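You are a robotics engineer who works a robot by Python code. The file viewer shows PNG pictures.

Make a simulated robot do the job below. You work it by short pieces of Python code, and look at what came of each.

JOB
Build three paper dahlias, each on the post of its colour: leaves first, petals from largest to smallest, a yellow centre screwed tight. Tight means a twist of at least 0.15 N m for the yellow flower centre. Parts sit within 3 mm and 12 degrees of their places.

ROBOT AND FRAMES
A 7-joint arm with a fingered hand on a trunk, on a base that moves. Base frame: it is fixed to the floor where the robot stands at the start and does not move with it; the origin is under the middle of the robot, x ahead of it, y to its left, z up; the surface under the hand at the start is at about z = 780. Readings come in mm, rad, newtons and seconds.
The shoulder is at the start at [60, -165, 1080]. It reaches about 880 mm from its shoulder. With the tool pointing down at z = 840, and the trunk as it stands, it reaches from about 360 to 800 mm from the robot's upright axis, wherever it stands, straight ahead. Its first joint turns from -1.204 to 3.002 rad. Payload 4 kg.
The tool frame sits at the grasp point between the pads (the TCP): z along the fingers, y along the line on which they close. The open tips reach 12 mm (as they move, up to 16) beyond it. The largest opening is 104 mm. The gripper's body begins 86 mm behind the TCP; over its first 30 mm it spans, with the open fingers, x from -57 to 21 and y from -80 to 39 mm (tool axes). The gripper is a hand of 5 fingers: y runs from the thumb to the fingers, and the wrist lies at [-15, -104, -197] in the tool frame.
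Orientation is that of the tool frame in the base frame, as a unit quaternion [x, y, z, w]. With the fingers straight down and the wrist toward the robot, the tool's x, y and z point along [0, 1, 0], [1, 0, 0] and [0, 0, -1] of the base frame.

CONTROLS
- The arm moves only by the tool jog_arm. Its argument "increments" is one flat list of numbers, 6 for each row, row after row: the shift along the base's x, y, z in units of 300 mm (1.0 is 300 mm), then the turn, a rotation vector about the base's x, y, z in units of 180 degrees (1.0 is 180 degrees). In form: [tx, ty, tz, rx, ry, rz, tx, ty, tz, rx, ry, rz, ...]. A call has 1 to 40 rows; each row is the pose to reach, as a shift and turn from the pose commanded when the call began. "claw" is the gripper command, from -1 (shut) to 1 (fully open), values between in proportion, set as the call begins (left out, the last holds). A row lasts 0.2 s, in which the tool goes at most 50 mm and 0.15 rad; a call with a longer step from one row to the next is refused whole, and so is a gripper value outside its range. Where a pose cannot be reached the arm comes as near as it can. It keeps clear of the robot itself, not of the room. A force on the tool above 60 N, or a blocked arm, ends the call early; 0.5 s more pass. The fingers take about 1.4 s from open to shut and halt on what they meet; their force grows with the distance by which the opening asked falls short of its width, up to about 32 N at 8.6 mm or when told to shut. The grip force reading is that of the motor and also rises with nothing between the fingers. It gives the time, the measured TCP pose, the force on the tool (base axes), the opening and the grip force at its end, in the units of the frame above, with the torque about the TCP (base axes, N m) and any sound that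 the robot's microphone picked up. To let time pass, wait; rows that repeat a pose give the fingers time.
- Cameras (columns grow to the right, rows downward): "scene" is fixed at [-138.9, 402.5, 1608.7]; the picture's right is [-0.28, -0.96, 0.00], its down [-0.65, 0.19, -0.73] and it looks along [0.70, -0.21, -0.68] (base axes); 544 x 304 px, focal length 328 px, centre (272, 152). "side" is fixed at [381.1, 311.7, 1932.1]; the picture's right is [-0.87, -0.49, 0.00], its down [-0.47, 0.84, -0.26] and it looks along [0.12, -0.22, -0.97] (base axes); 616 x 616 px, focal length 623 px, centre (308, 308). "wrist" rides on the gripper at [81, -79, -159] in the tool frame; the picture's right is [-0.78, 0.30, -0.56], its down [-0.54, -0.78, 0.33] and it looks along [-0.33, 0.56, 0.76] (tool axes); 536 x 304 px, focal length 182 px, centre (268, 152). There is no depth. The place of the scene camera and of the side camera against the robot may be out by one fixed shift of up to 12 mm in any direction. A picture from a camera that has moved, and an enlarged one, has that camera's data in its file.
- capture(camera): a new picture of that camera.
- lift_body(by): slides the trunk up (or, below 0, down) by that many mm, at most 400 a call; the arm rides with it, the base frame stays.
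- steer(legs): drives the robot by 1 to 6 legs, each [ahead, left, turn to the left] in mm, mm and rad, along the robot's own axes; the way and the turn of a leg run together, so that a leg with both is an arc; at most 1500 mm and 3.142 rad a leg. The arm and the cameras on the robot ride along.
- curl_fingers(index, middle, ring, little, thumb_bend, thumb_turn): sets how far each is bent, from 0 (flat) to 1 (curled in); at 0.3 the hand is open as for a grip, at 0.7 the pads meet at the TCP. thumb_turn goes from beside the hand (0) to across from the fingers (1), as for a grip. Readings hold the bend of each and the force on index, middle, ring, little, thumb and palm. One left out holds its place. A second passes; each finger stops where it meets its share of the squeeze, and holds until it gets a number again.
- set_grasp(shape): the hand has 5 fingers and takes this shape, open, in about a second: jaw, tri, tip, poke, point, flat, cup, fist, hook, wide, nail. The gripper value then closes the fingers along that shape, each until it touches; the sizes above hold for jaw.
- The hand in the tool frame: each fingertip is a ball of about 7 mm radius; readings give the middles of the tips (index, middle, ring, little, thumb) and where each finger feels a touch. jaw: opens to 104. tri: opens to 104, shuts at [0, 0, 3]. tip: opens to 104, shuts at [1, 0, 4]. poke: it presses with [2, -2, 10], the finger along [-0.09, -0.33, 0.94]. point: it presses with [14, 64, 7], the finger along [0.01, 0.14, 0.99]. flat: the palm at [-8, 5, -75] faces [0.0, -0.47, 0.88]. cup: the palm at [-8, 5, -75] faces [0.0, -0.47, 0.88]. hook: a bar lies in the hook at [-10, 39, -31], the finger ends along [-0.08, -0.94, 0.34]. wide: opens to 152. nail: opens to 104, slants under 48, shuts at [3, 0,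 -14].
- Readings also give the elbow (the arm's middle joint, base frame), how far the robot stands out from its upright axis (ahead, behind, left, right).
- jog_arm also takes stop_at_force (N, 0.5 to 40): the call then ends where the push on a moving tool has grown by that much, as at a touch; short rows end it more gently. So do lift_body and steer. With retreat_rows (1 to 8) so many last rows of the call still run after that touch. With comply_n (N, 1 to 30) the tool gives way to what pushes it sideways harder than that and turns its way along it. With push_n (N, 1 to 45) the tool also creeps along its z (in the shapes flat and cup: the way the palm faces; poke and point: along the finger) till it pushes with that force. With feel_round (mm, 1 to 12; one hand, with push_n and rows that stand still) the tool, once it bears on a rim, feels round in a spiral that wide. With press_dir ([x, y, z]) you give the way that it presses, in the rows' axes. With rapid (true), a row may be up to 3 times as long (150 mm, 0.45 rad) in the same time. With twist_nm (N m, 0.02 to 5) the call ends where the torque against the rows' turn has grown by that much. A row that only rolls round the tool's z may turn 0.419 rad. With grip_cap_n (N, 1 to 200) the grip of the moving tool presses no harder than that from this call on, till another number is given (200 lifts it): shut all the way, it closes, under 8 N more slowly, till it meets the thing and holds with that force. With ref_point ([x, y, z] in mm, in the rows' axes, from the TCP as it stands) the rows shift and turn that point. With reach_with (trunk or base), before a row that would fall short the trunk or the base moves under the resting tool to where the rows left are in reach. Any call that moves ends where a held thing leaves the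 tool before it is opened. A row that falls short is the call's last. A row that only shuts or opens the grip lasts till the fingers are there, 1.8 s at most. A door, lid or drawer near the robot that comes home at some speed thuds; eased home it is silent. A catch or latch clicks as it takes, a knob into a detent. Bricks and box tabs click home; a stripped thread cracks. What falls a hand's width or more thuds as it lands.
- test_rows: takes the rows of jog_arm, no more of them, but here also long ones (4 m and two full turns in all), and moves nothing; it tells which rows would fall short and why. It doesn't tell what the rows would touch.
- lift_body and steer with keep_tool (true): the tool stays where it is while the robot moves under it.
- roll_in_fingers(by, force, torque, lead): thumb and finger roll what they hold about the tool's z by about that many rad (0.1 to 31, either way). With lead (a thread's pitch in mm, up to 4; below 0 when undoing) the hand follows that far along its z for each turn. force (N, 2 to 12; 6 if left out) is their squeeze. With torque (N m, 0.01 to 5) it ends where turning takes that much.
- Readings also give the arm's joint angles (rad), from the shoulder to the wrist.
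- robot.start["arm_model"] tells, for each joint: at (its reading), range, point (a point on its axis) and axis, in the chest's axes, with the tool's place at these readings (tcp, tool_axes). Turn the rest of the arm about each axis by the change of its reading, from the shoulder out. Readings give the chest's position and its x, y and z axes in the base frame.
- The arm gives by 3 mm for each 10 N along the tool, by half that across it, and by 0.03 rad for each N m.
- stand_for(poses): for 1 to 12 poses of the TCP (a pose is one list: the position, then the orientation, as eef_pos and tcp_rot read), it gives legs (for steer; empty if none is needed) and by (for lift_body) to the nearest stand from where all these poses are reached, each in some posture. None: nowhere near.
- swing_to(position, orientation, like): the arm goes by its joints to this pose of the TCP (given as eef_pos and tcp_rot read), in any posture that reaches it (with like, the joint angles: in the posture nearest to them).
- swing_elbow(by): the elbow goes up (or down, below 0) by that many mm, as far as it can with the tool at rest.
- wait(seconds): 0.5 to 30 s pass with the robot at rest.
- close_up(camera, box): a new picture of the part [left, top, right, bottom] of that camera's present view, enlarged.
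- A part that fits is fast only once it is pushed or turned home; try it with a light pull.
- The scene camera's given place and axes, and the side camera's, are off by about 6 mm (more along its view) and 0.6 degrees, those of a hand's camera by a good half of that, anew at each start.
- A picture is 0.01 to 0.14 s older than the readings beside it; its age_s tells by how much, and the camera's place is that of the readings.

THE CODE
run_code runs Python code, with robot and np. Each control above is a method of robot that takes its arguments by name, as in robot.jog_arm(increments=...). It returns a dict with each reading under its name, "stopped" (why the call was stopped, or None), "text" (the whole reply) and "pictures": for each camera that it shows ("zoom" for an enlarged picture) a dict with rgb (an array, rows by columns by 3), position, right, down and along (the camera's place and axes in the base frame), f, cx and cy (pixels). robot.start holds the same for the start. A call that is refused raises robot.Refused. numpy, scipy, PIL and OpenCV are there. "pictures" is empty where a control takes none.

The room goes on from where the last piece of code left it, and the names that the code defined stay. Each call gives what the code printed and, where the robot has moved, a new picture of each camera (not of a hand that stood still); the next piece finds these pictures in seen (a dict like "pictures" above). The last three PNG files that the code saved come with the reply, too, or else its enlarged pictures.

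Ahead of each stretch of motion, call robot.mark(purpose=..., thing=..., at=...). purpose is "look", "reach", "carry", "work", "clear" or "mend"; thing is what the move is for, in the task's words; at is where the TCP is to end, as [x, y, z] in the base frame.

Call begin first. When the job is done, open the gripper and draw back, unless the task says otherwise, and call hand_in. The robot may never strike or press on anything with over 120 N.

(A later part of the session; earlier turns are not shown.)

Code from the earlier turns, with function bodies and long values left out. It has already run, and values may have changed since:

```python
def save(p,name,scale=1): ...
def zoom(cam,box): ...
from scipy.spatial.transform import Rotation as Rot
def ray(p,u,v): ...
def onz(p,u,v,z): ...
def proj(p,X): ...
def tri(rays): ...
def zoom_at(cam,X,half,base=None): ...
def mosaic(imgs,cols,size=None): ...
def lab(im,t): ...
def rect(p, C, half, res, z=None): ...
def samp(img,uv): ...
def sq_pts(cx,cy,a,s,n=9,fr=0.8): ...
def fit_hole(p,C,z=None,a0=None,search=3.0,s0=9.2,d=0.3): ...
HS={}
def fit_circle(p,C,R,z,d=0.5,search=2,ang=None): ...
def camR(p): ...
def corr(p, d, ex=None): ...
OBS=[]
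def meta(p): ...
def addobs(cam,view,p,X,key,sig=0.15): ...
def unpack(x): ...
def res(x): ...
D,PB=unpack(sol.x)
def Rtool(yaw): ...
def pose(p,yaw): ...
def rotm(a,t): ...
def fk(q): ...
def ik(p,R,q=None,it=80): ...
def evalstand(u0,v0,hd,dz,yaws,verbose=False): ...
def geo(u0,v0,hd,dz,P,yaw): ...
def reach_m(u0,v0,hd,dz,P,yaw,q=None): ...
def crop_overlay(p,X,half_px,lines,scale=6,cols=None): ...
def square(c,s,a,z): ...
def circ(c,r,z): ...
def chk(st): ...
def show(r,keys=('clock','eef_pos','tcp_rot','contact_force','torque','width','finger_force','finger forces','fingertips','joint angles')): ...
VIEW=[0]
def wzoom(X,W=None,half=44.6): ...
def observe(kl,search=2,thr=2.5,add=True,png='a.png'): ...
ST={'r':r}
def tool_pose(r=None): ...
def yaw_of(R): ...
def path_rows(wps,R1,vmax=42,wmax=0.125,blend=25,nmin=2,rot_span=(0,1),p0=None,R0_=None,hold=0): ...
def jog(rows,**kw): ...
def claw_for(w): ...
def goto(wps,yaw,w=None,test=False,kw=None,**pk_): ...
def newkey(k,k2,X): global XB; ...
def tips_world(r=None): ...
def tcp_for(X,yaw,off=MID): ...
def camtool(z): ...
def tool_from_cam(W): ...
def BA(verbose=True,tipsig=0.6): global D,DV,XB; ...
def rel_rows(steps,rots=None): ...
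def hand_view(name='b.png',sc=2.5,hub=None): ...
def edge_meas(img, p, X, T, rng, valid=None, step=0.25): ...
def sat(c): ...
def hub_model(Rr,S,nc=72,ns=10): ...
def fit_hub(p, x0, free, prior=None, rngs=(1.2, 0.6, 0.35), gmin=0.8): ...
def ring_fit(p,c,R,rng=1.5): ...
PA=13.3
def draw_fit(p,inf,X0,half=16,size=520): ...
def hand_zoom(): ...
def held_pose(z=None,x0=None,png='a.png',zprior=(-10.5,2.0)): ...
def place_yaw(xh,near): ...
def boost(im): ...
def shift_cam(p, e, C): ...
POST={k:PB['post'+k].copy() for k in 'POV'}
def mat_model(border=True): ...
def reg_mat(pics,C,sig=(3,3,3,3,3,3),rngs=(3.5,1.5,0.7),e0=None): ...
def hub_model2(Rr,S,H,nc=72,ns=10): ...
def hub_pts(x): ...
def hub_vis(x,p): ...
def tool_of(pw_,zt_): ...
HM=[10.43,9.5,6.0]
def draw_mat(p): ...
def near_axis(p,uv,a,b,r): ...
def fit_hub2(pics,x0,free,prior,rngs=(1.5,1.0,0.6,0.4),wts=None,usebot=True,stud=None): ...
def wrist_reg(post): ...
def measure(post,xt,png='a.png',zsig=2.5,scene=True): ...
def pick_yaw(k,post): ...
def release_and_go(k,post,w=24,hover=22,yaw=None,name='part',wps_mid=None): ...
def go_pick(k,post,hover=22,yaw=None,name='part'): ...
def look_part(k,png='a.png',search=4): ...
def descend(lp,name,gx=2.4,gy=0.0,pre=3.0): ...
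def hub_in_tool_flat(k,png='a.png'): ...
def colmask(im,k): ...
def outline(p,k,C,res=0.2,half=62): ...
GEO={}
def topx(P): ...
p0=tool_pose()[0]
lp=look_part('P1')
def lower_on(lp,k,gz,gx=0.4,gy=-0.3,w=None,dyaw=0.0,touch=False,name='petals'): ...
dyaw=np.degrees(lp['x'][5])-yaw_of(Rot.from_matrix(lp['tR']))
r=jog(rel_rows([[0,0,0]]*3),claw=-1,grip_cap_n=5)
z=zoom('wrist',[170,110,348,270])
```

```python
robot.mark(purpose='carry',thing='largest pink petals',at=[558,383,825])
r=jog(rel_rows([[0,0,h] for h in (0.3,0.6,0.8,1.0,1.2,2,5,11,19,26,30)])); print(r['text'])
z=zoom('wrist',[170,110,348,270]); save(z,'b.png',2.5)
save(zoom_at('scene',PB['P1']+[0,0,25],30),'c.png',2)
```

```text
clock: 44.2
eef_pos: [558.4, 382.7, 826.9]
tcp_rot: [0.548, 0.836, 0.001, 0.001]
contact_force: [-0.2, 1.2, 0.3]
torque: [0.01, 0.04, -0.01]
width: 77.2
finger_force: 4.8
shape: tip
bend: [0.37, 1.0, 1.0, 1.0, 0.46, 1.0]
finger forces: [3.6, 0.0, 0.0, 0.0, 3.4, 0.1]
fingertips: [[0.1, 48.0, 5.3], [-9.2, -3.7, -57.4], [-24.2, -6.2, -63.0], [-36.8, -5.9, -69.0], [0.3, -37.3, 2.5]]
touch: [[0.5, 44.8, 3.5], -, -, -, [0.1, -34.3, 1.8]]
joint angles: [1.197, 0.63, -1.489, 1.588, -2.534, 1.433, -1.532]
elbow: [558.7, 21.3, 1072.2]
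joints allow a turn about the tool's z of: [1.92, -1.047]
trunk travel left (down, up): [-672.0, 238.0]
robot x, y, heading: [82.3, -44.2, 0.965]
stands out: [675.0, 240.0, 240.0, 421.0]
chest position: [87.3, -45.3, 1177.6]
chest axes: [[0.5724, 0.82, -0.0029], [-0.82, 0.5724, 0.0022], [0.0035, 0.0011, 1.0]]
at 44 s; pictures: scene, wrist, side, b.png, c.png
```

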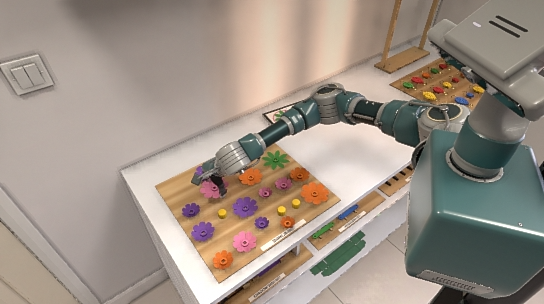

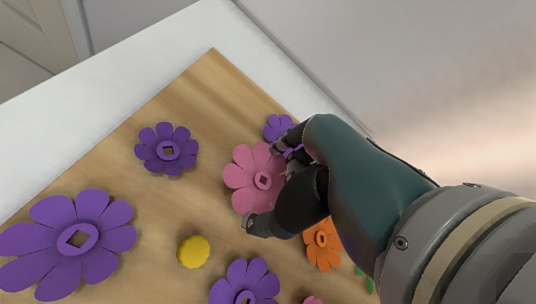

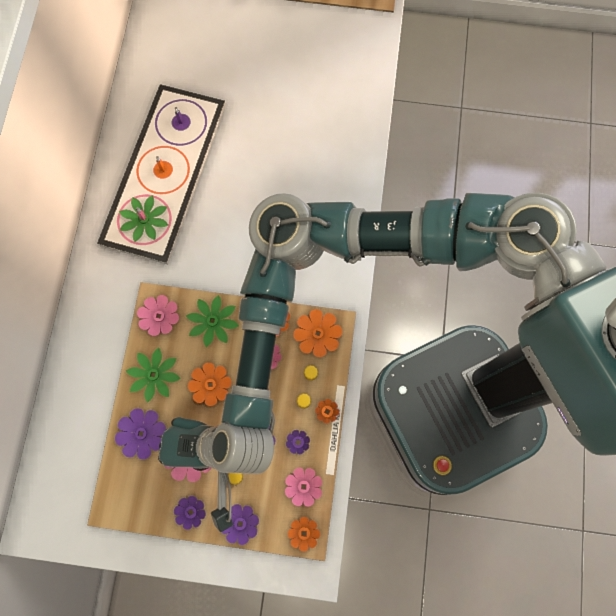

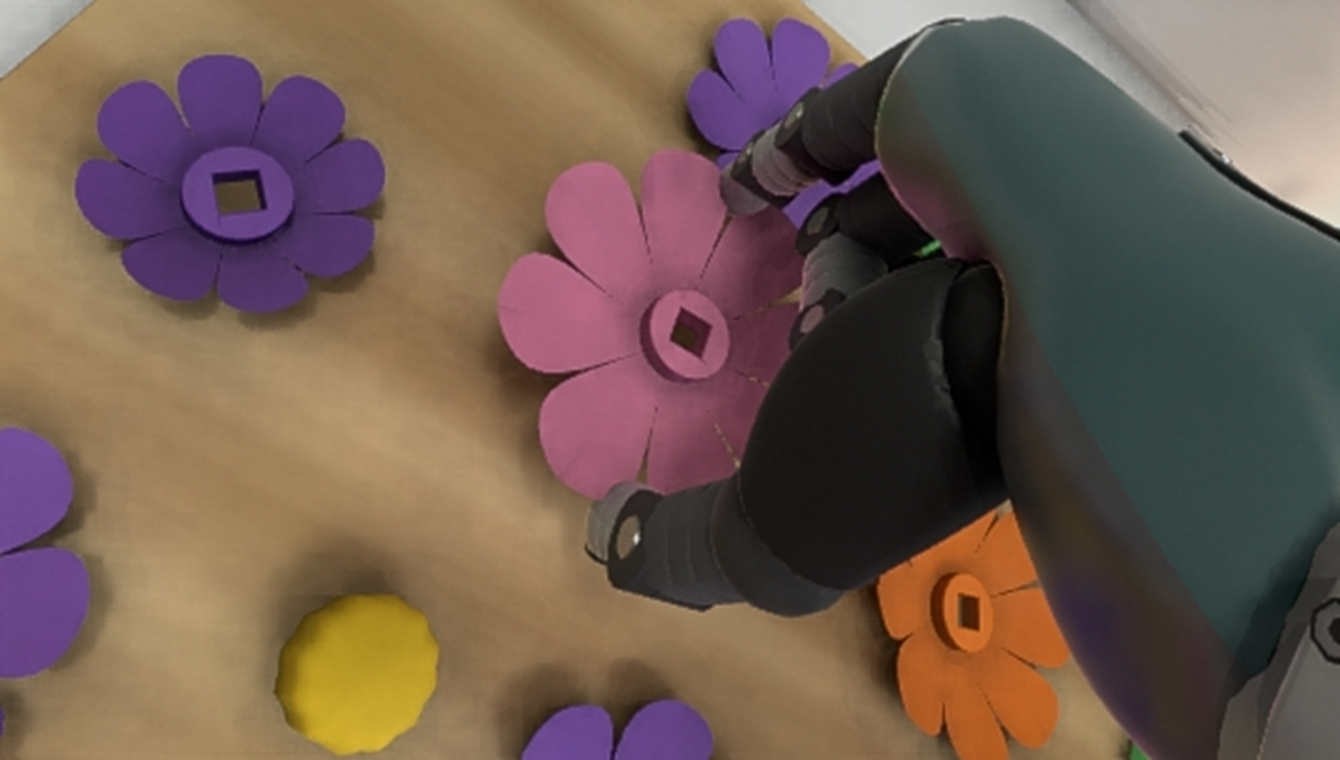

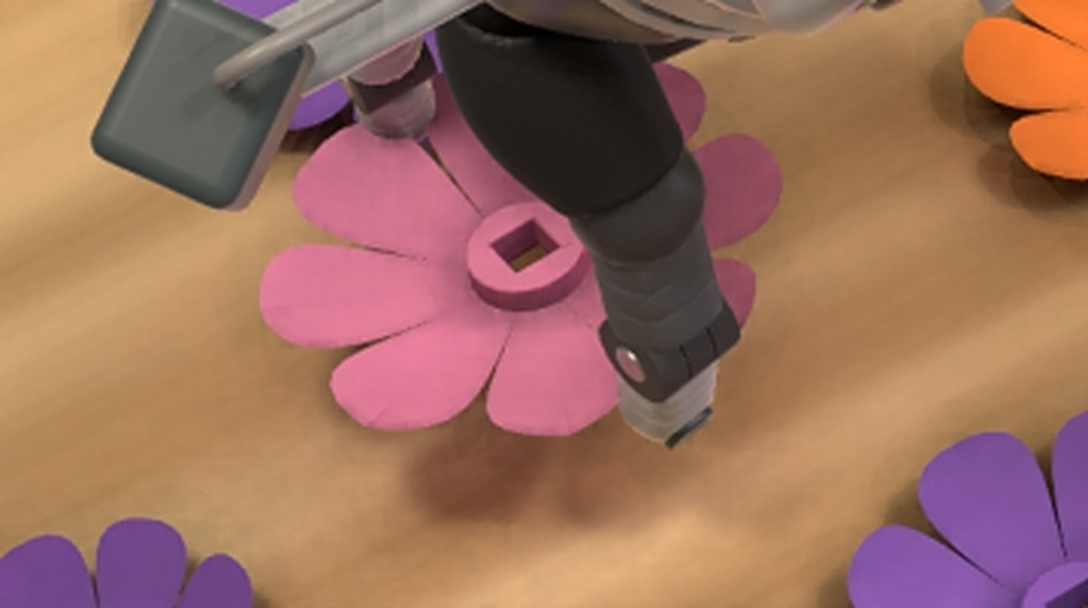

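```python
def hub_model2(Rr,S,H,nc=72,ns=10):
    X,T,h=hub_model(Rr,S,nc,ns); kind=h.astype(int); X=X.copy()
    Xb=X[h]-[0,0,H]; Xc=X[~h]-[0,0,HB[0]]; X[h]-=[0,0,HB[1]]
    return np.r_[X,Xb,Xc],np.r_[T,T[h],T[~h]],np.r_[kind,np.full(h.sum(),2),np.full((~h).sum(),3)]
HB=[5.1,0.0]
def in_hand(guess,ang,png='a.png',free=(0,1,2,3,4,5),zs=1.0,search=6):
    zh=hand_zoom(); pc=corr(zh,D['wrist']); tp,tR=tool_of(pc,camtool(zh)); X0=tp+tR@np.array(guess,float)
    q,s=fit_hole(pc,X0,a0=ang,search=search,s0=9.3)
    x,infs,_=fit_hub2([pc],[q[0],q[1],X0[2],0,0,q[2],*HM],list(free),{2:(X0[2],zs),3:(0,.12),4:(0,.12)},rngs=(1.2,0.8,0.5))
    xt=np.r_[(x[:3]-tp)@tR,x[3:6]]; ty=yaw_of(Rot.from_matrix(tR))
    print('in hand',xt[:3],'tilt',np.degrees(x[3:5]),'hole-yaw',round((np.degrees(x[5])-ty+45)%90-45,1),x[6:],'score',round(s,1),infs[0]['n'],infs[0]['tot'])
    im=boost(draw_fit(pc,infs[0],x[:3],size=600,half=20))
    if png: save(im,png)
    return dict(xt=xt,dang=np.degrees(x[5])-ty,tilt_t=np.r_[x[3:5],0]@tR,im=im,n=infs[0]['n'])
for hb in (0,0.15,0.3):
    HB[1]=hb; ih=in_hand([0,5,5],np.radians(23.8),free=(0,1,2,3,4,5,6,7,8),zs=0.1)
```

```text
in hand [-0.19  6.64  5.  ] tilt [-3.2   1.57] hole-yaw -0.5 [10.43  9.    6.21] score 7.0 155 159
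in hand [-0.22  6.66  5.  ] tilt [-3.24  1.59] hole-yaw -0.3 [10.43  8.96  6.21] score 6.8 154 158
in hand [-0.23  6.65  5.  ] tilt [-3.39  1.55] hole-yaw -0.1 [10.43  8.88  6.15] score 7.0 145 158
at 44 s; pictures: a.png
```

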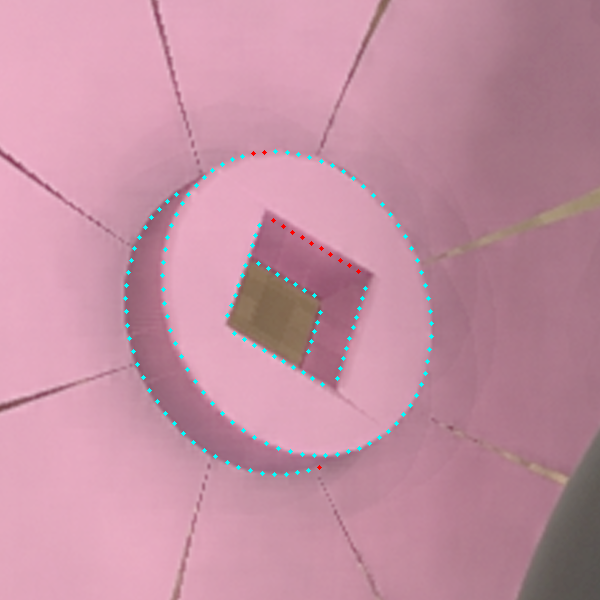

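```python
HB[1]=0; HM=[10.43,9.0,6.2]
ih=in_hand([0,6,5],np.radians(23.8),png=None)
def carry(ih,post,near,name,hz=67.5):
    yaw=PA-ih['dang']; yaw+=90*np.round((near-yaw)/90)
    tgt=tcp_for(POST[post]+[0,0,hz],yaw,ih['xt'][:3]); p0=tool_pose()[0]
    wps=[np.r_[p0[:2]+0.2*(tgt-p0)[:2],max(p0[2]+20,tgt[2]+15)],tgt+[0,0,30],tgt]
    t=goto(wps,yaw,test=True,blend=40)
    if not t.startswith('every'): print(t); return None
    robot.mark(purpose='carry',thing=name,at=[float(v) for v in tgt])
    r=goto(wps,yaw,blend=40); print('over post',r['eef_pos'],r['stopped'],r['width'],r['finger forces'],'yaw',round(yaw,1),r['joint angles'])
    tl=Rtool(np.radians(yaw)).apply(ih['tilt_t'])
    return np.r_[ih['xt'][:3],tl[:2],np.radians(PA)]
xt=carry(ih,'P',15,'largest pink petals onto the pink post')
m=measure('P',xt)
```

```text
in hand [-0.17  6.62  4.94] tilt [-3.18  1.62] hole-yaw -0.4 [10.43  9.    6.2 ] score 6.7 155 159
over post [883.1, 43.0, 862.4] None 77.1 [3.9, 0.0, 0.0, 0.0, 3.4, 0.0] yaw 13.7 [1.117, 1.393, -1.374, 1.314, -2.1, 0.831, -2.25]
reg [ 1.44  0.45 -0.75 -0.67 -1.2   1.33] 390 [ 0.86 -0.35 -0.7   0.    0.   -0.  ] 609 tool [885.63  44.02 861.66] 14.1
hub-post [ 3.83 -0.45 65.39] tilt [-3.97  2.2 ] dang 0.8 [(150, 158), (92, 157)] in tool [-0.57  6.9   5.22]
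at 48 s; pictures: scene, wrist, side, a.png
```

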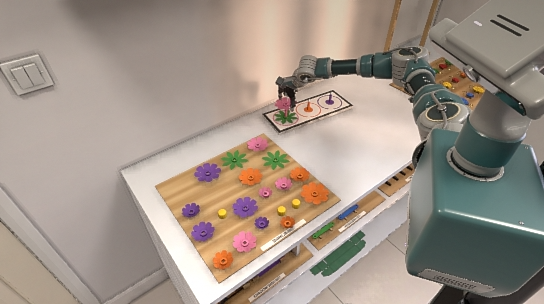

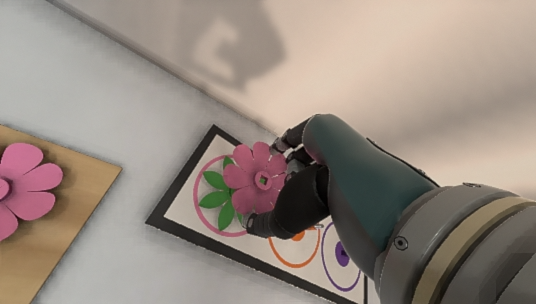

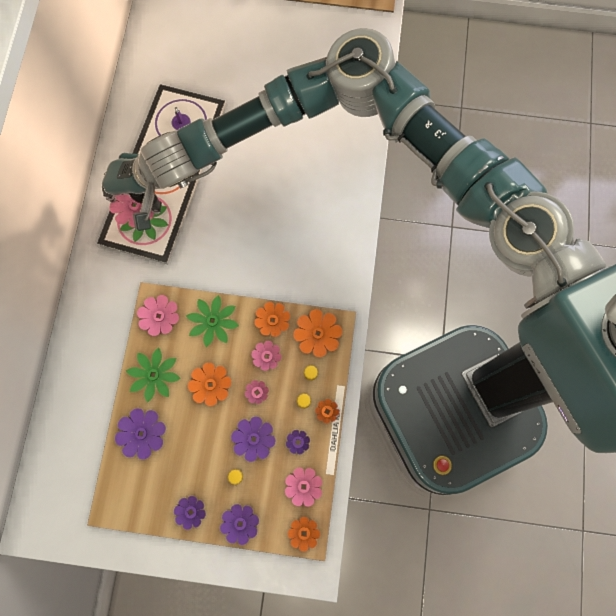

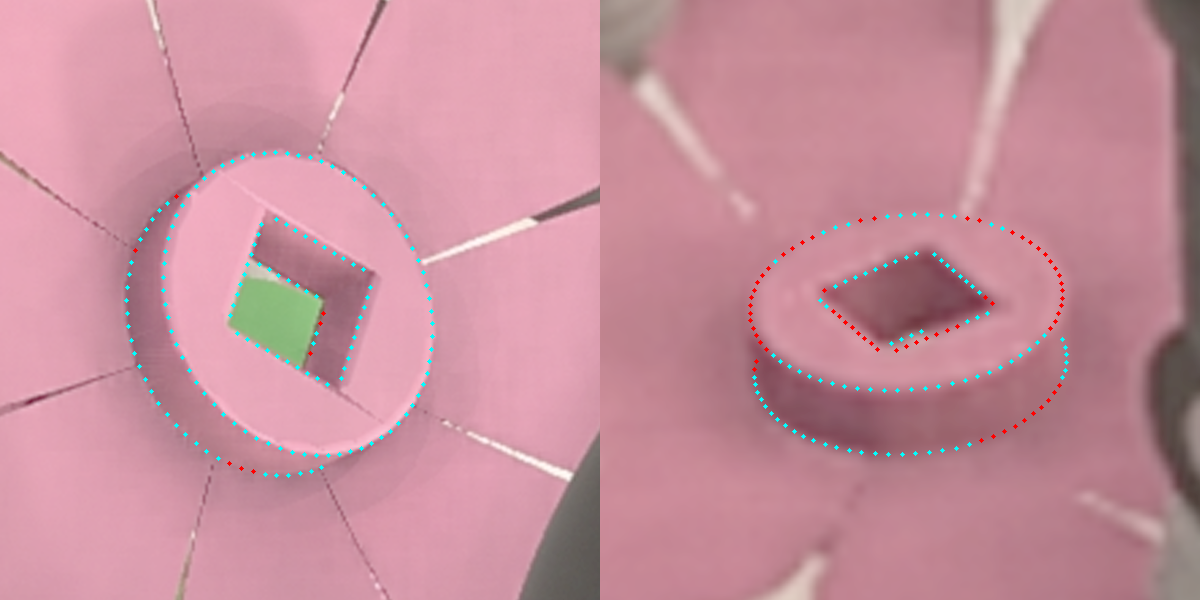

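```python
def onto_stud(m,post,name,hz=47.5,level=True):
    x=m['x']; off=m['off']; tilt=x[3:5].copy()
    if not level or np.degrees(np.linalg.norm(tilt))<2.0: rv=np.zeros(3); bot=off[:2]+Rot.from_rotvec([*tilt,0]).apply([0,0,-3])[:2]
    else: rv=np.r_[-0.85*tilt,0]; bot=off[:2]
    da=(np.degrees(x[5])-PA+45)%90-45
    if abs(da)>1.2: rv[2]=-np.radians(da)
    d=np.r_[-bot,0]; dz=off[2]-hz
    free=max(off[2]-6.5-53.5,0.5)
    zz=[0.15*free,0.45*free,0.8*free]+list(0.8*free+(dz-0.8*free)*np.array([0.25,0.55,0.85,1.0]))
    fr=[0.6,1,1,1,1,1,1]
    robot.mark(purpose='carry',thing=name,at=[float(v) for v in m['tp']+d-[0,0,dz]])
    kw={}
    if np.any(rv): kw['ref_point']=[float(v) for v in x[:3]-m['tp']]
    r=jog(rel_rows([d*f+[0,0,-h] for f,h in zip(fr,zz)],[rv*f for f in fr]),stop_at_force=2.0,**kw)
    print('on stud',r['stopped'],r['contact_force'],r['finger forces'])
    xt=m['xt'].copy(); xt[3:6]+=rv
    return xt
xt=onto_stud(m,'P','largest pink petals onto the pink post')
m=measure('P',xt,zsig=0.7)
```

```text
on stud None [0.0, 0.2, 0.6] [3.9, 0.0, 0.0, 0.0, 3.3, 0.0]
reg [ 2.42  1.22 -1.4  -1.56 -1.24  3.1 ] 306 [ 0.78 -0.27 -0.64  0.    0.   -0.  ] 567 tool [881.57  45.5  844.24] 14.0
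hub-post [ 0.08  1.22 47.94] tilt [0.26 0.38] dang -0.0 [(117, 123), (54, 118)] in tool [-0.73  7.02  5.52]
at 50 s; pictures: scene, wrist, side, a.png
```

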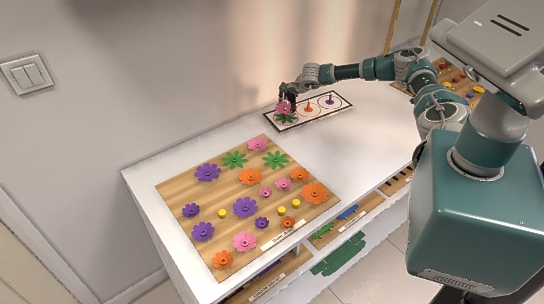

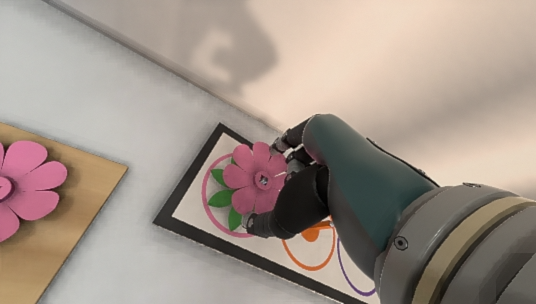

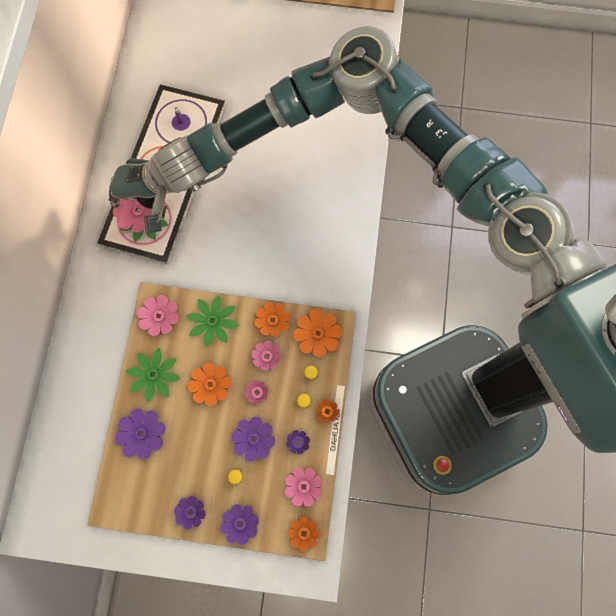

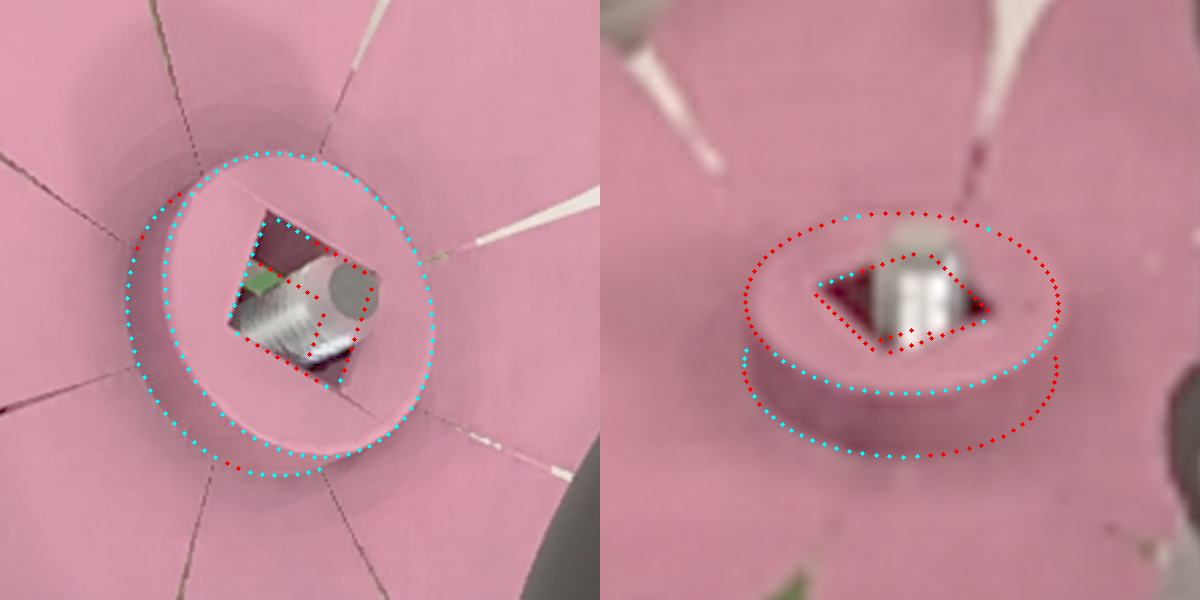

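```python
def down_post(m,post,hz,name):
    off=m['off']; d=np.r_[-off[:2],0]; dz=off[2]-hz; gap=max(off[2]-6.5-38.7,0.6)
    zz=[0.15*gap,0.5*gap,0.9*gap,gap+1.0,gap+2.5]
    v=3.0
    while zz[-1]<dz-0.01:
        rem=dz-zz[-1]; zz.append(zz[-1]+(rem if rem<2.2 else min(v,max(rem*0.55,1.5)))); v=min(v+1.5,4.9)
    robot.mark(purpose='carry',thing=name,at=[float(v) for v in m['tp']+d-[0,0,dz]])
    r=jog(rel_rows([d+[0,0,-h] for h in zz]),stop_at_force=2.0)
    print('down post',r['stopped'],r['contact_force'],r['finger forces'],r['width']); return r
r=down_post(m,'P',14.3,'largest pink petals onto the pink post')
m=measure('P',m['xt'],zsig=0.7)
save(zoom_at('scene',POST['P']+[0,0,25],26),'c.png',2)
```

```text
down post None [0.8, 0.0, 0.0] [4.2, 0.1, 0.1, 0.0, 3.5, 0.0] 76.8
reg [ 0.85 -0.11 -1.77 -5.51 -2.26 -0.03] 233 [ 0.82 -0.33 -0.71  0.    0.   -0.  ] 559 tool [881.74  43.32 810.15] 13.9
hub-post [-0.12 -0.43 14.85] tilt [ 0.23 -0.79] dang 3.0 [(68, 90), (62, 90)] in tool [-0.06  6.83  4.56]
at 53 s; pictures: scene, wrist, side, a.png, c.png
```

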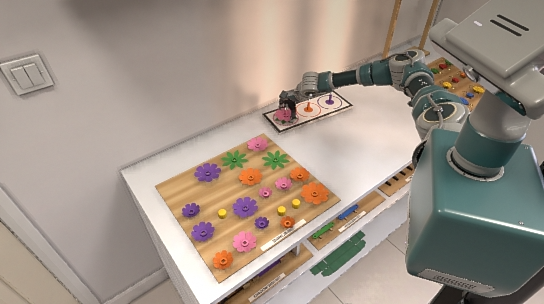

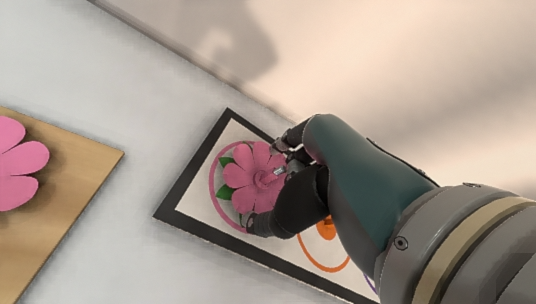

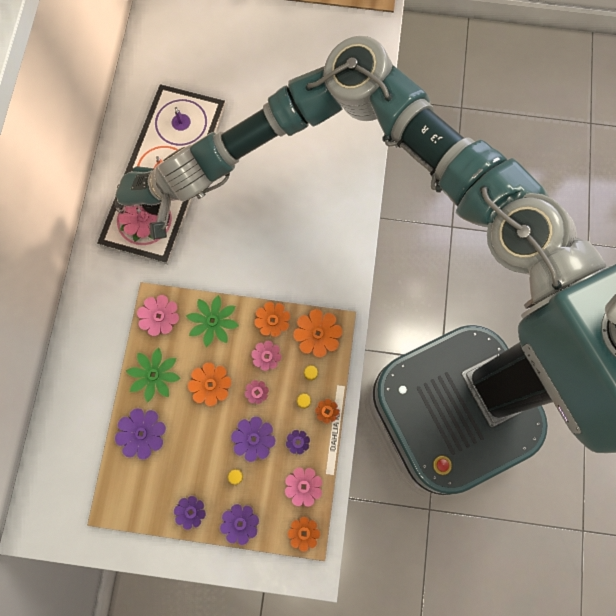

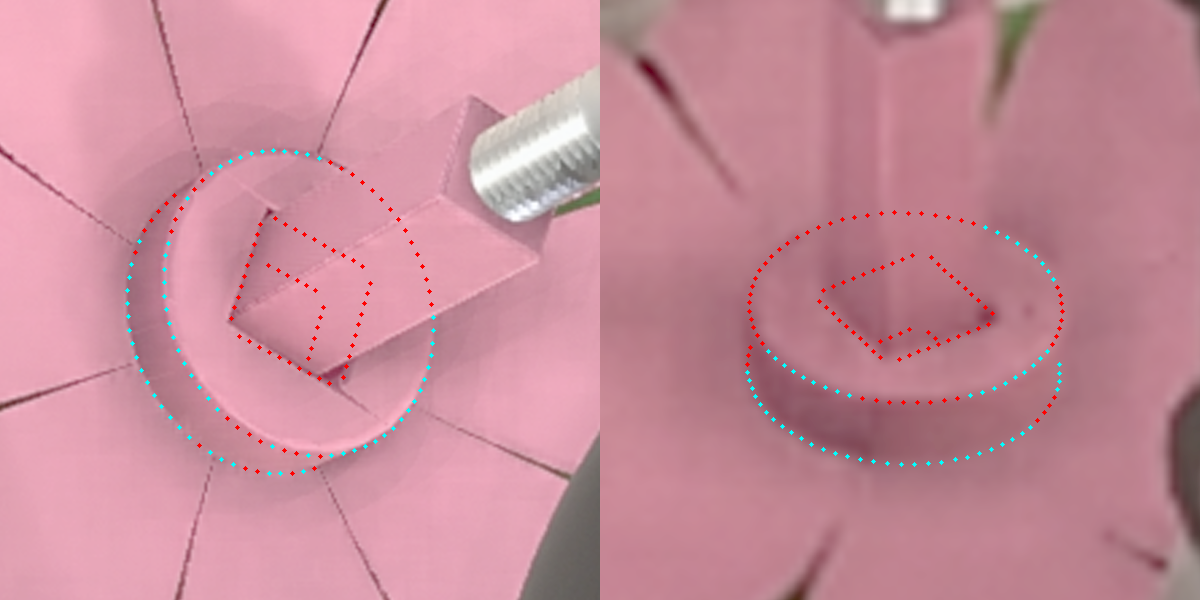

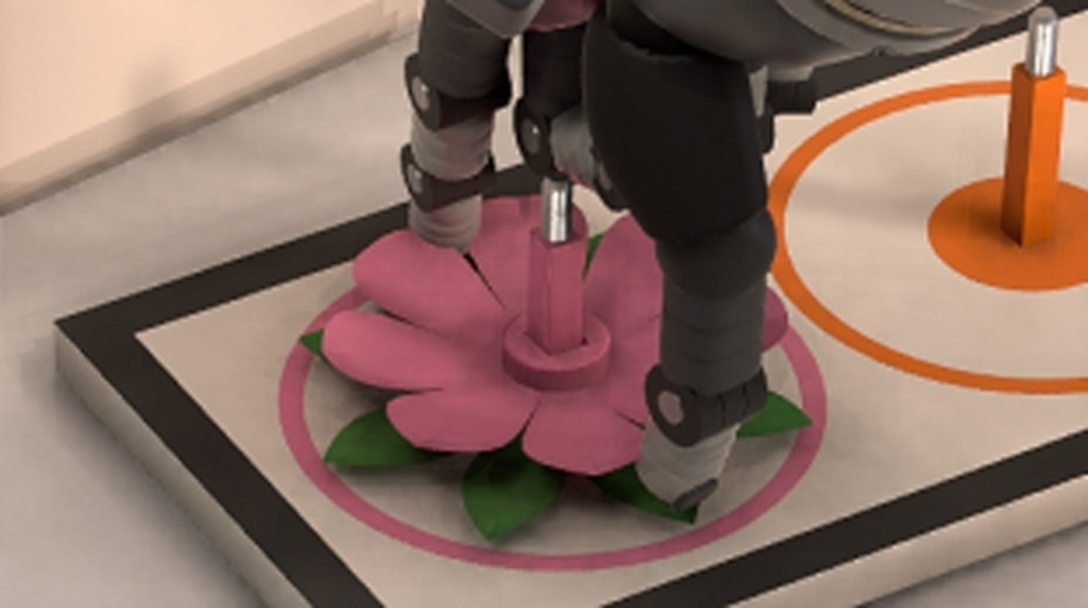

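```python
WC={1:77,2:68,3:58.5,4:49,5:39}
BALLH={1:2.0,2:3.6,3:4.3,4:4.6,5:4.2}
def notch_yaw(k,near):
    a=GEO[k]['a']+22.5; return a+45*np.round((near-a)/45)
def go_ring(k,near,name,hover=27,w=None,lift=885):
    yaw=notch_yaw(k,near); sz=int(k[1])
    tgt=tcp_for(PB[k]+[0,0,hover],yaw,[0,0,7.5]); p0=tool_pose()[0]
    wps=[np.r_[p0[:2],max(lift,p0[2]+10)],np.r_[tgt[:2],865],tgt]
    t=goto(wps,yaw,test=True,blend=25,rot_span=(0.15,0.92))
    if not t.startswith('every'): print(t); return None
    robot.mark(purpose='reach',thing=name,at=[float(v) for v in tgt])
    rows=path_rows(wps,Rtool(np.radians(yaw)),blend=25,rot_span=(0.15,0.92))
    r=jog(rows); print('at',r['eef_pos'],r['stopped'],'yaw',round(yaw,1),r['joint angles']); return r
def release(w):
    robot.mark(purpose='clear',thing='part on its post',at=[float(v) for v in tool_pose()[0]])
    r=jog(rel_rows([[0,0,0]]),claw=claw_for(w)); print('open',r['width'],r['contact_force'],r['stopped'],r['finger forces'],r['fingertips'][0],r['fingertips'][4]); return r
def top_view(post,png='c.png'):
    z=zoom_at('side',POST[post]+[0,0,20],34); 
    if png: save(z,png)
    return z
release(92)
r=go_ring('P2',-5,'second pink petals')
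lp=look_part('P2')
top_view('P')
```

```text
open 95.4 [0.2, 0.5, -0.4] None [0.0, 0.1, 0.0, 0.0, 0.1, 0.0] [0.1, 52.8, 4.5] [-0.5, -53.4, 2.6]
at [756.2, 198.2, 824.1] None yaw -4.4 [1.134, 1.051, -1.412, 1.515, -2.443, 1.344, -1.48]
P2 seen-off [-1.49 -3.04] ang 18.5 18.0 score 7.8 155 157 in tool [-2.89  0.32 33.61] tool [756.77 197.15 824.  ]
at 57 s; pictures: scene, wrist, side, a.png, c.png
```

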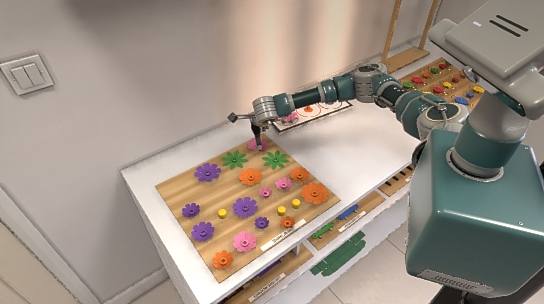

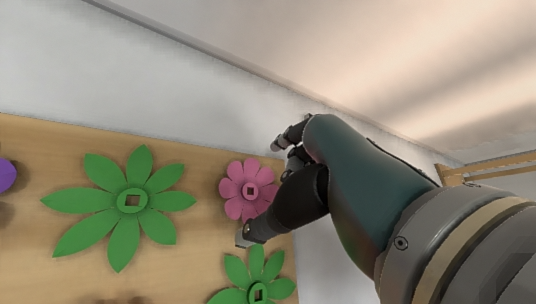

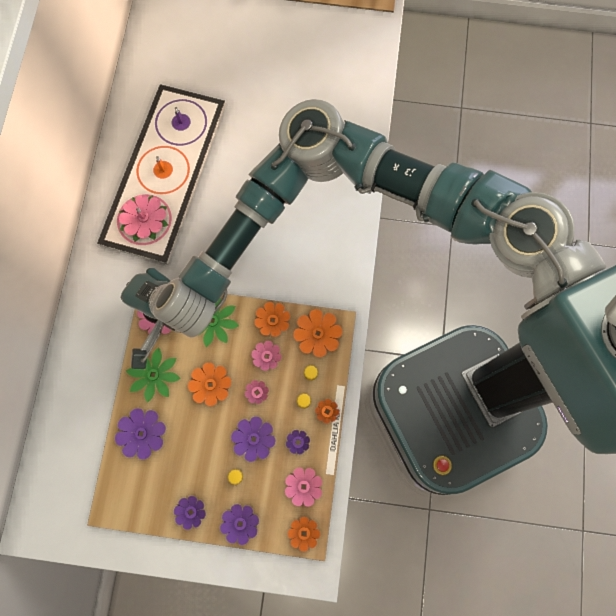

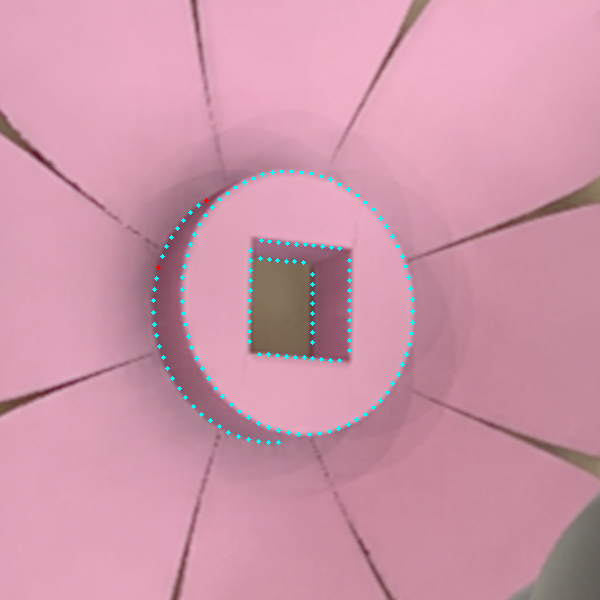

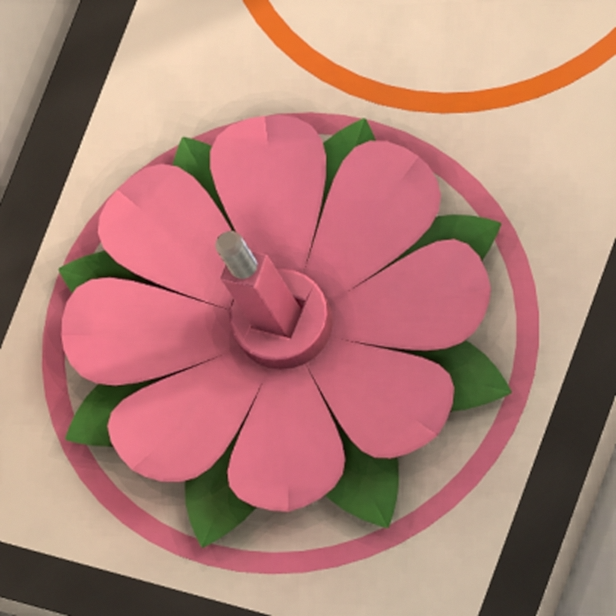

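```python
def look_part(k,png='a.png',search=5):
    zh=wzoom(PB[k]); pc=corr(zh,D['wrist'])
    q,s=fit_hole(pc,PB[k],a0=HS[k][2],search=search,s0=9.3)
    x,infs,_=fit_hub2([pc],[q[0],q[1],PB[k][2],0,0,q[2],*HM],[0,1,5],{},rngs=(0.8,0.5))
    good=s>2.5 and infs[0]['n']>50
    if good: VIEW[0]+=1; OBS.append(('wrist',VIEW[0],meta(zh),proj(pc,x[:3]),k,0.2))
    x1=x.copy()
    x,infs,_=fit_hub2([pc],x,[0,1,2,5],{2:(PB[k][2],0.6)},rngs=(0.5,))
    tp,tR=tool_of(pc,camtool(zh)); xt=(x[:3]-tp)@tR
    print(k,'seen-off',x1[:2]-PB[k][:2],'dz',round(x[2]-x1[2],2),'ang',round(np.degrees(x[5]),1),round(np.degrees(HS[k][2]),1),'score',round(s,1),infs[0]['n'],infs[0]['tot'],'in tool',xt,'tool',tp)
    im=boost(draw_fit(pc,infs[0],x[:3],size=600,half=24))
    if png: save(im,png)
    return dict(x=x,xt=xt,tp=tp,tR=tR,good=good,im=im)
def grab_ring(k,lp,name,ballz):
    sz=int(k[1]); ty=yaw_of(Rot.from_matrix(lp['tR']))
    da=(np.degrees(lp['x'][5]-HS[k][2])+45)%90-45
    dyaw=(GEO[k]['a']+22.5+da-ty+22.5)%45-22.5
    gz=ballz+BALLH[sz]
    r=lower_on(lp,k,gz,w=WC[sz]+14,dyaw=dyaw,name=name,gx=0.2,gy=0.0)
    r=jog(rel_rows([[0,0,0]]*4),claw=-1,grip_cap_n=5)
    print('shut',r['width'],r['contact_force'],r['finger forces'],r.get('touch'),r['fingertips'][0],r['fingertips'][4])
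    ft=np.array(r['fingertips']); g=np.r_[(ft[0,:2]+ft[4,:2])/2,gz]
    return g
lp=look_part('P2',png=None)
g=grab_ring('P2',lp,'second pink petals',4.0)
ih=in_hand(g,lp['x'][5])
z=zoom('wrist',[190,120,338,260]); save(z,'b.png',2.5)
```

```text
P2 seen-off [-1.49 -3.04] dz 1.41 ang 18.4 18.0 score 7.6 147 157 in tool [-2.3  -0.21 32.2 ] tool [756.77 197.15 824.  ]
down [757.3, 195.2, 802.9] [0.2, 0.5, -0.2] [0.0, 0.0, 0.0, 0.0, 0.0, 0.0] None None [-0.1, 47.9, 3.5] [-0.1, -49.5, 2.9]
shut 65.2 [0.0, -0.2, 1.1] [4.5, 0.1, 0.1, 0.0, 4.5, 0.0] [[1.0, 34.4, 4.4], None, None, None, [0.1, -38.0, 4.4]] [1.6, 36.9, 4.1] [-0.2, -41.2, 3.0]
in hand [ 0.36 -0.73  9.12] tilt [0.15 1.51] hole-yaw 23.0 [10.43  9.    6.2 ] score 7.0 147 158
at 61 s; pictures: scene, wrist, side, a.png, b.png
```

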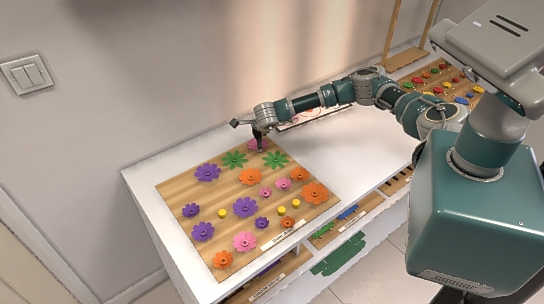

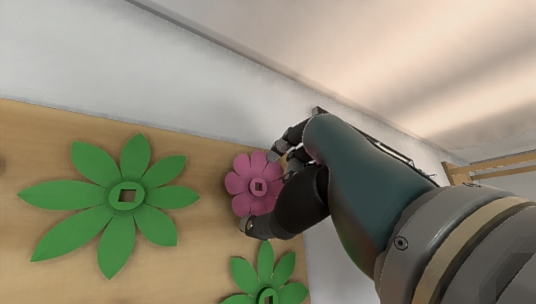

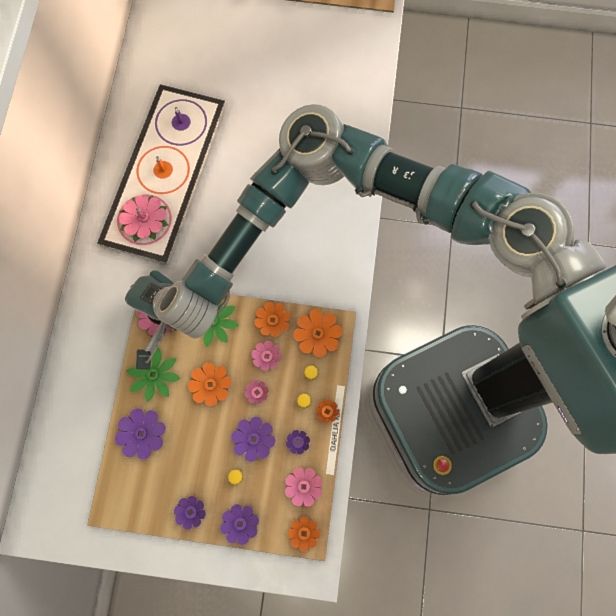

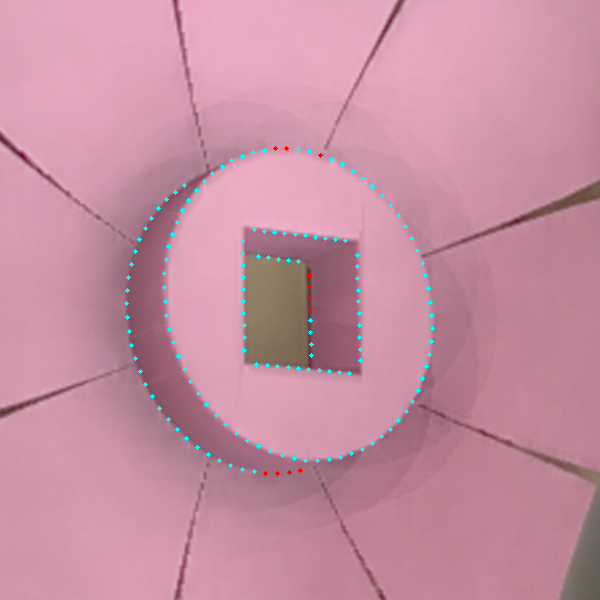

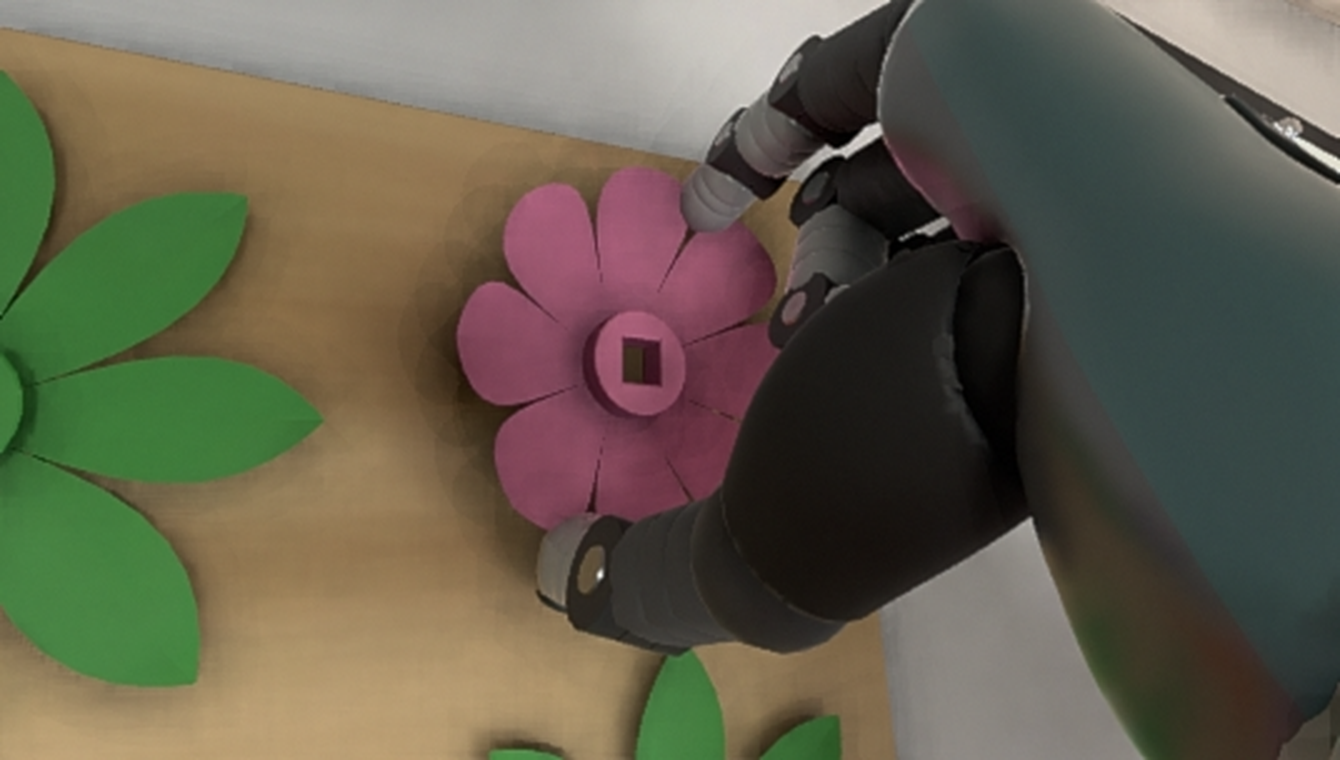

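```python
BIAS={'P':np.array([-3.0,-0.6,1.2]),'O':np.array([-2.5,0,1.2]),'V':np.array([-2.5,0,1.2])}
def carry(ih,post,near,name,hz=67.5,up=28):
    yaw=PA-ih['dang']; yaw+=90*np.round((near-yaw)/90)
    tgt=tcp_for(POST[post]+[0,0,hz]+BIAS[post],yaw,ih['xt'][:3]); p0=tool_pose()[0]
    wps=[p0+[0,0,up+20],np.r_[p0[:2]+0.3*(tgt-p0)[:2],tgt[2]+22],tgt+[0,0,30],tgt]
    kw=dict(blend=30,rot_span=(0.12,0.9))
    rows=np.array(path_rows(wps,Rtool(np.radians(yaw)),p0=p0+[0,0,3],**kw)).reshape(-1,6); rows[:,2]+=3/300
    rows=[0,0,1/300,0,0,0,0,0,3/300,0,0,0]+[float(v) for v in rows.ravel()]
    t=robot.test_rows(increments=rows)['text']
    if not t.startswith('every'): print(t); return None
    robot.mark(purpose='carry',thing=name,at=[float(v) for v in tgt])
    r=jog(rows); print('over post',r['eef_pos'],r['stopped'],r['width'],r['finger forces'],'yaw',round(yaw,1),r['joint angles'])
    tl=Rtool(np.radians(yaw)).apply(ih['tilt_t'])
    return np.r_[ih['xt'][:3],tl[:2],np.radians(PA)]
xt=carry(ih,'P',-9,'second pink petals onto the pink post')
m=measure('P',xt)
```

```text
over post [757.0, 195.1, 814.8] stopped in row 5: the held thing left the tool; the commanded pose is now the measured one 40.5 [0.1, 0.0, 0.1, 0.1, 0.0, 0.1] yaw -9.7 [1.115, 1.049, -1.412, 1.508, -2.454, 1.328, -1.471]
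numpy/_core/fromnumeric.py:3860: RuntimeWarning: Mean of empty slice.
  return _methods._mean(a, axis=axis, dtype=dtype,
numpy/_core/_methods.py:144: RuntimeWarning: invalid value encountered in scalar divide
  ret = ret.dtype.type(ret / rcount)
Traceback (most recent call last):
  File "code34", line 35, in measure
    pw,tp,tR,ew,i1=wrist_reg(post); X0=tp+tR@np.array(xt[:3]); pics=[pw]
                   ~~~~~~~~~^^^^^^
  File "code34", line 31, in wrist_reg
    ew,i1=reg_mat([corr(zw,D['wrist']),corr(zw2,D['wrist'])],C,rngs=(5,3,1.5,0.7))
          ~~~~~~~^^^^^^^^^^^^^^^^^^^^^^^^^^^^^^^^^^^^^^^^^^^^^^^^^^^^^^^^^^^^^^^^^
  File "code31", line 27, in reg_mat
    uv,n,g,ca,cb=edge_meas(img,q,MX[m],MT[m],max(rg*ppm*0.8,1.2))
                 ~~~~~~~~~^^^^^^^^^^^^^^^^^^^^^^^^^^^^^^^^^^^^^^^
  File "code27", line 4, in edge_meas
    s=np.arange(-rng-3,rng+3+1e-6,step)
ValueError: arange: cannot compute length
at 64 s; pictures: scene, wrist, side, 238_zoom.png, 239_zoom.png, 240_zoom.png
```

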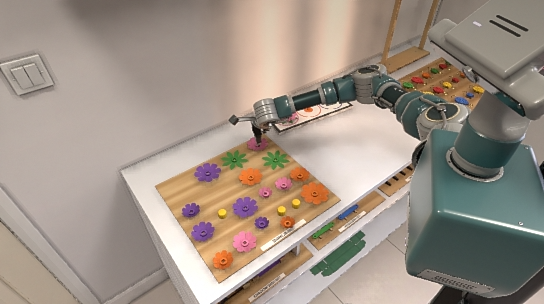

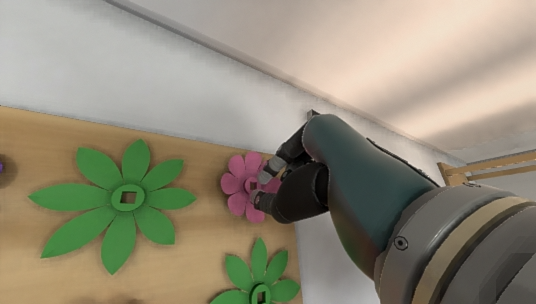

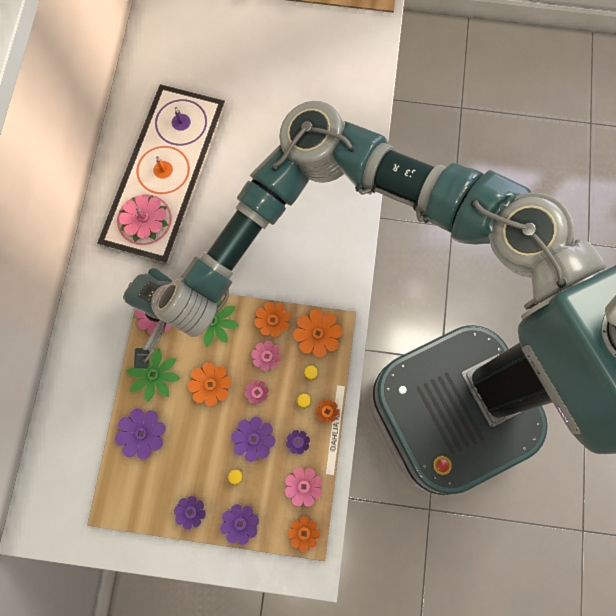

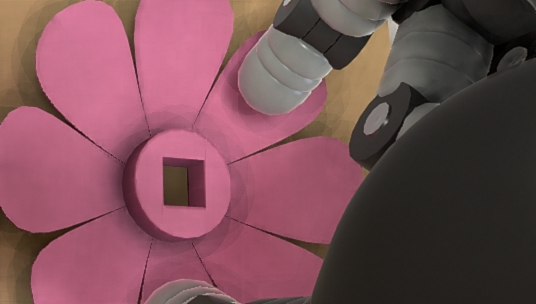

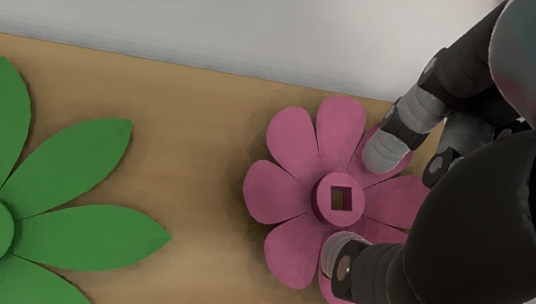

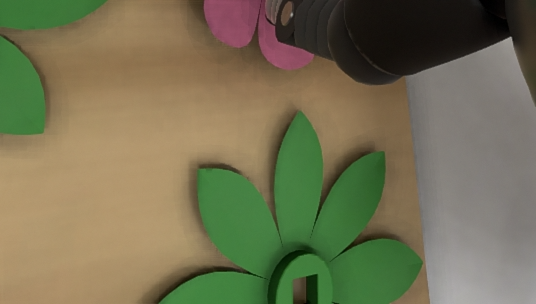

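```python
robot.mark(purpose='mend',thing='second pink petals',at=[757,195,818])
r=jog(rel_rows([[0,0,2],[0,0,4]]),claw=claw_for(82)); show(r)
lp=look_part('P2')
```

```text
stopped: None
  clock 64.6
  eef_pos [755.5, 194.5, 817.9]
  tcp_rot [0.732, 0.681, 0.0, -0.001]
  contact_force [0.5, 0.6, -0.3]
  torque [0.02, 0.01, -0.02]
  width 68.5
  finger_force 0.1
  finger forces [0.0, 0.0, 0.1, 0.1, 0.0, 0.0]
  fingertips [[-0.3, 43.1, 3.5], [-9.4, -4.2, -46.5], [-25.1, -6.5, -55.2], [-35.4, -8.1, -61.4], [0.4, -42.4, 3.1]]
  joint angles [1.121, 1.051, -1.41, 1.513, -2.45, 1.335, -1.473]
P2 seen-off [ 2.32 -1.02] dz 1.35 ang 21.0 18.0 score 7.7 141 158 in tool [ 0.49  3.67 26.7 ] tool [756.45 196.67 818.42]
at 65 s; pictures: scene, wrist, side, a.png
```

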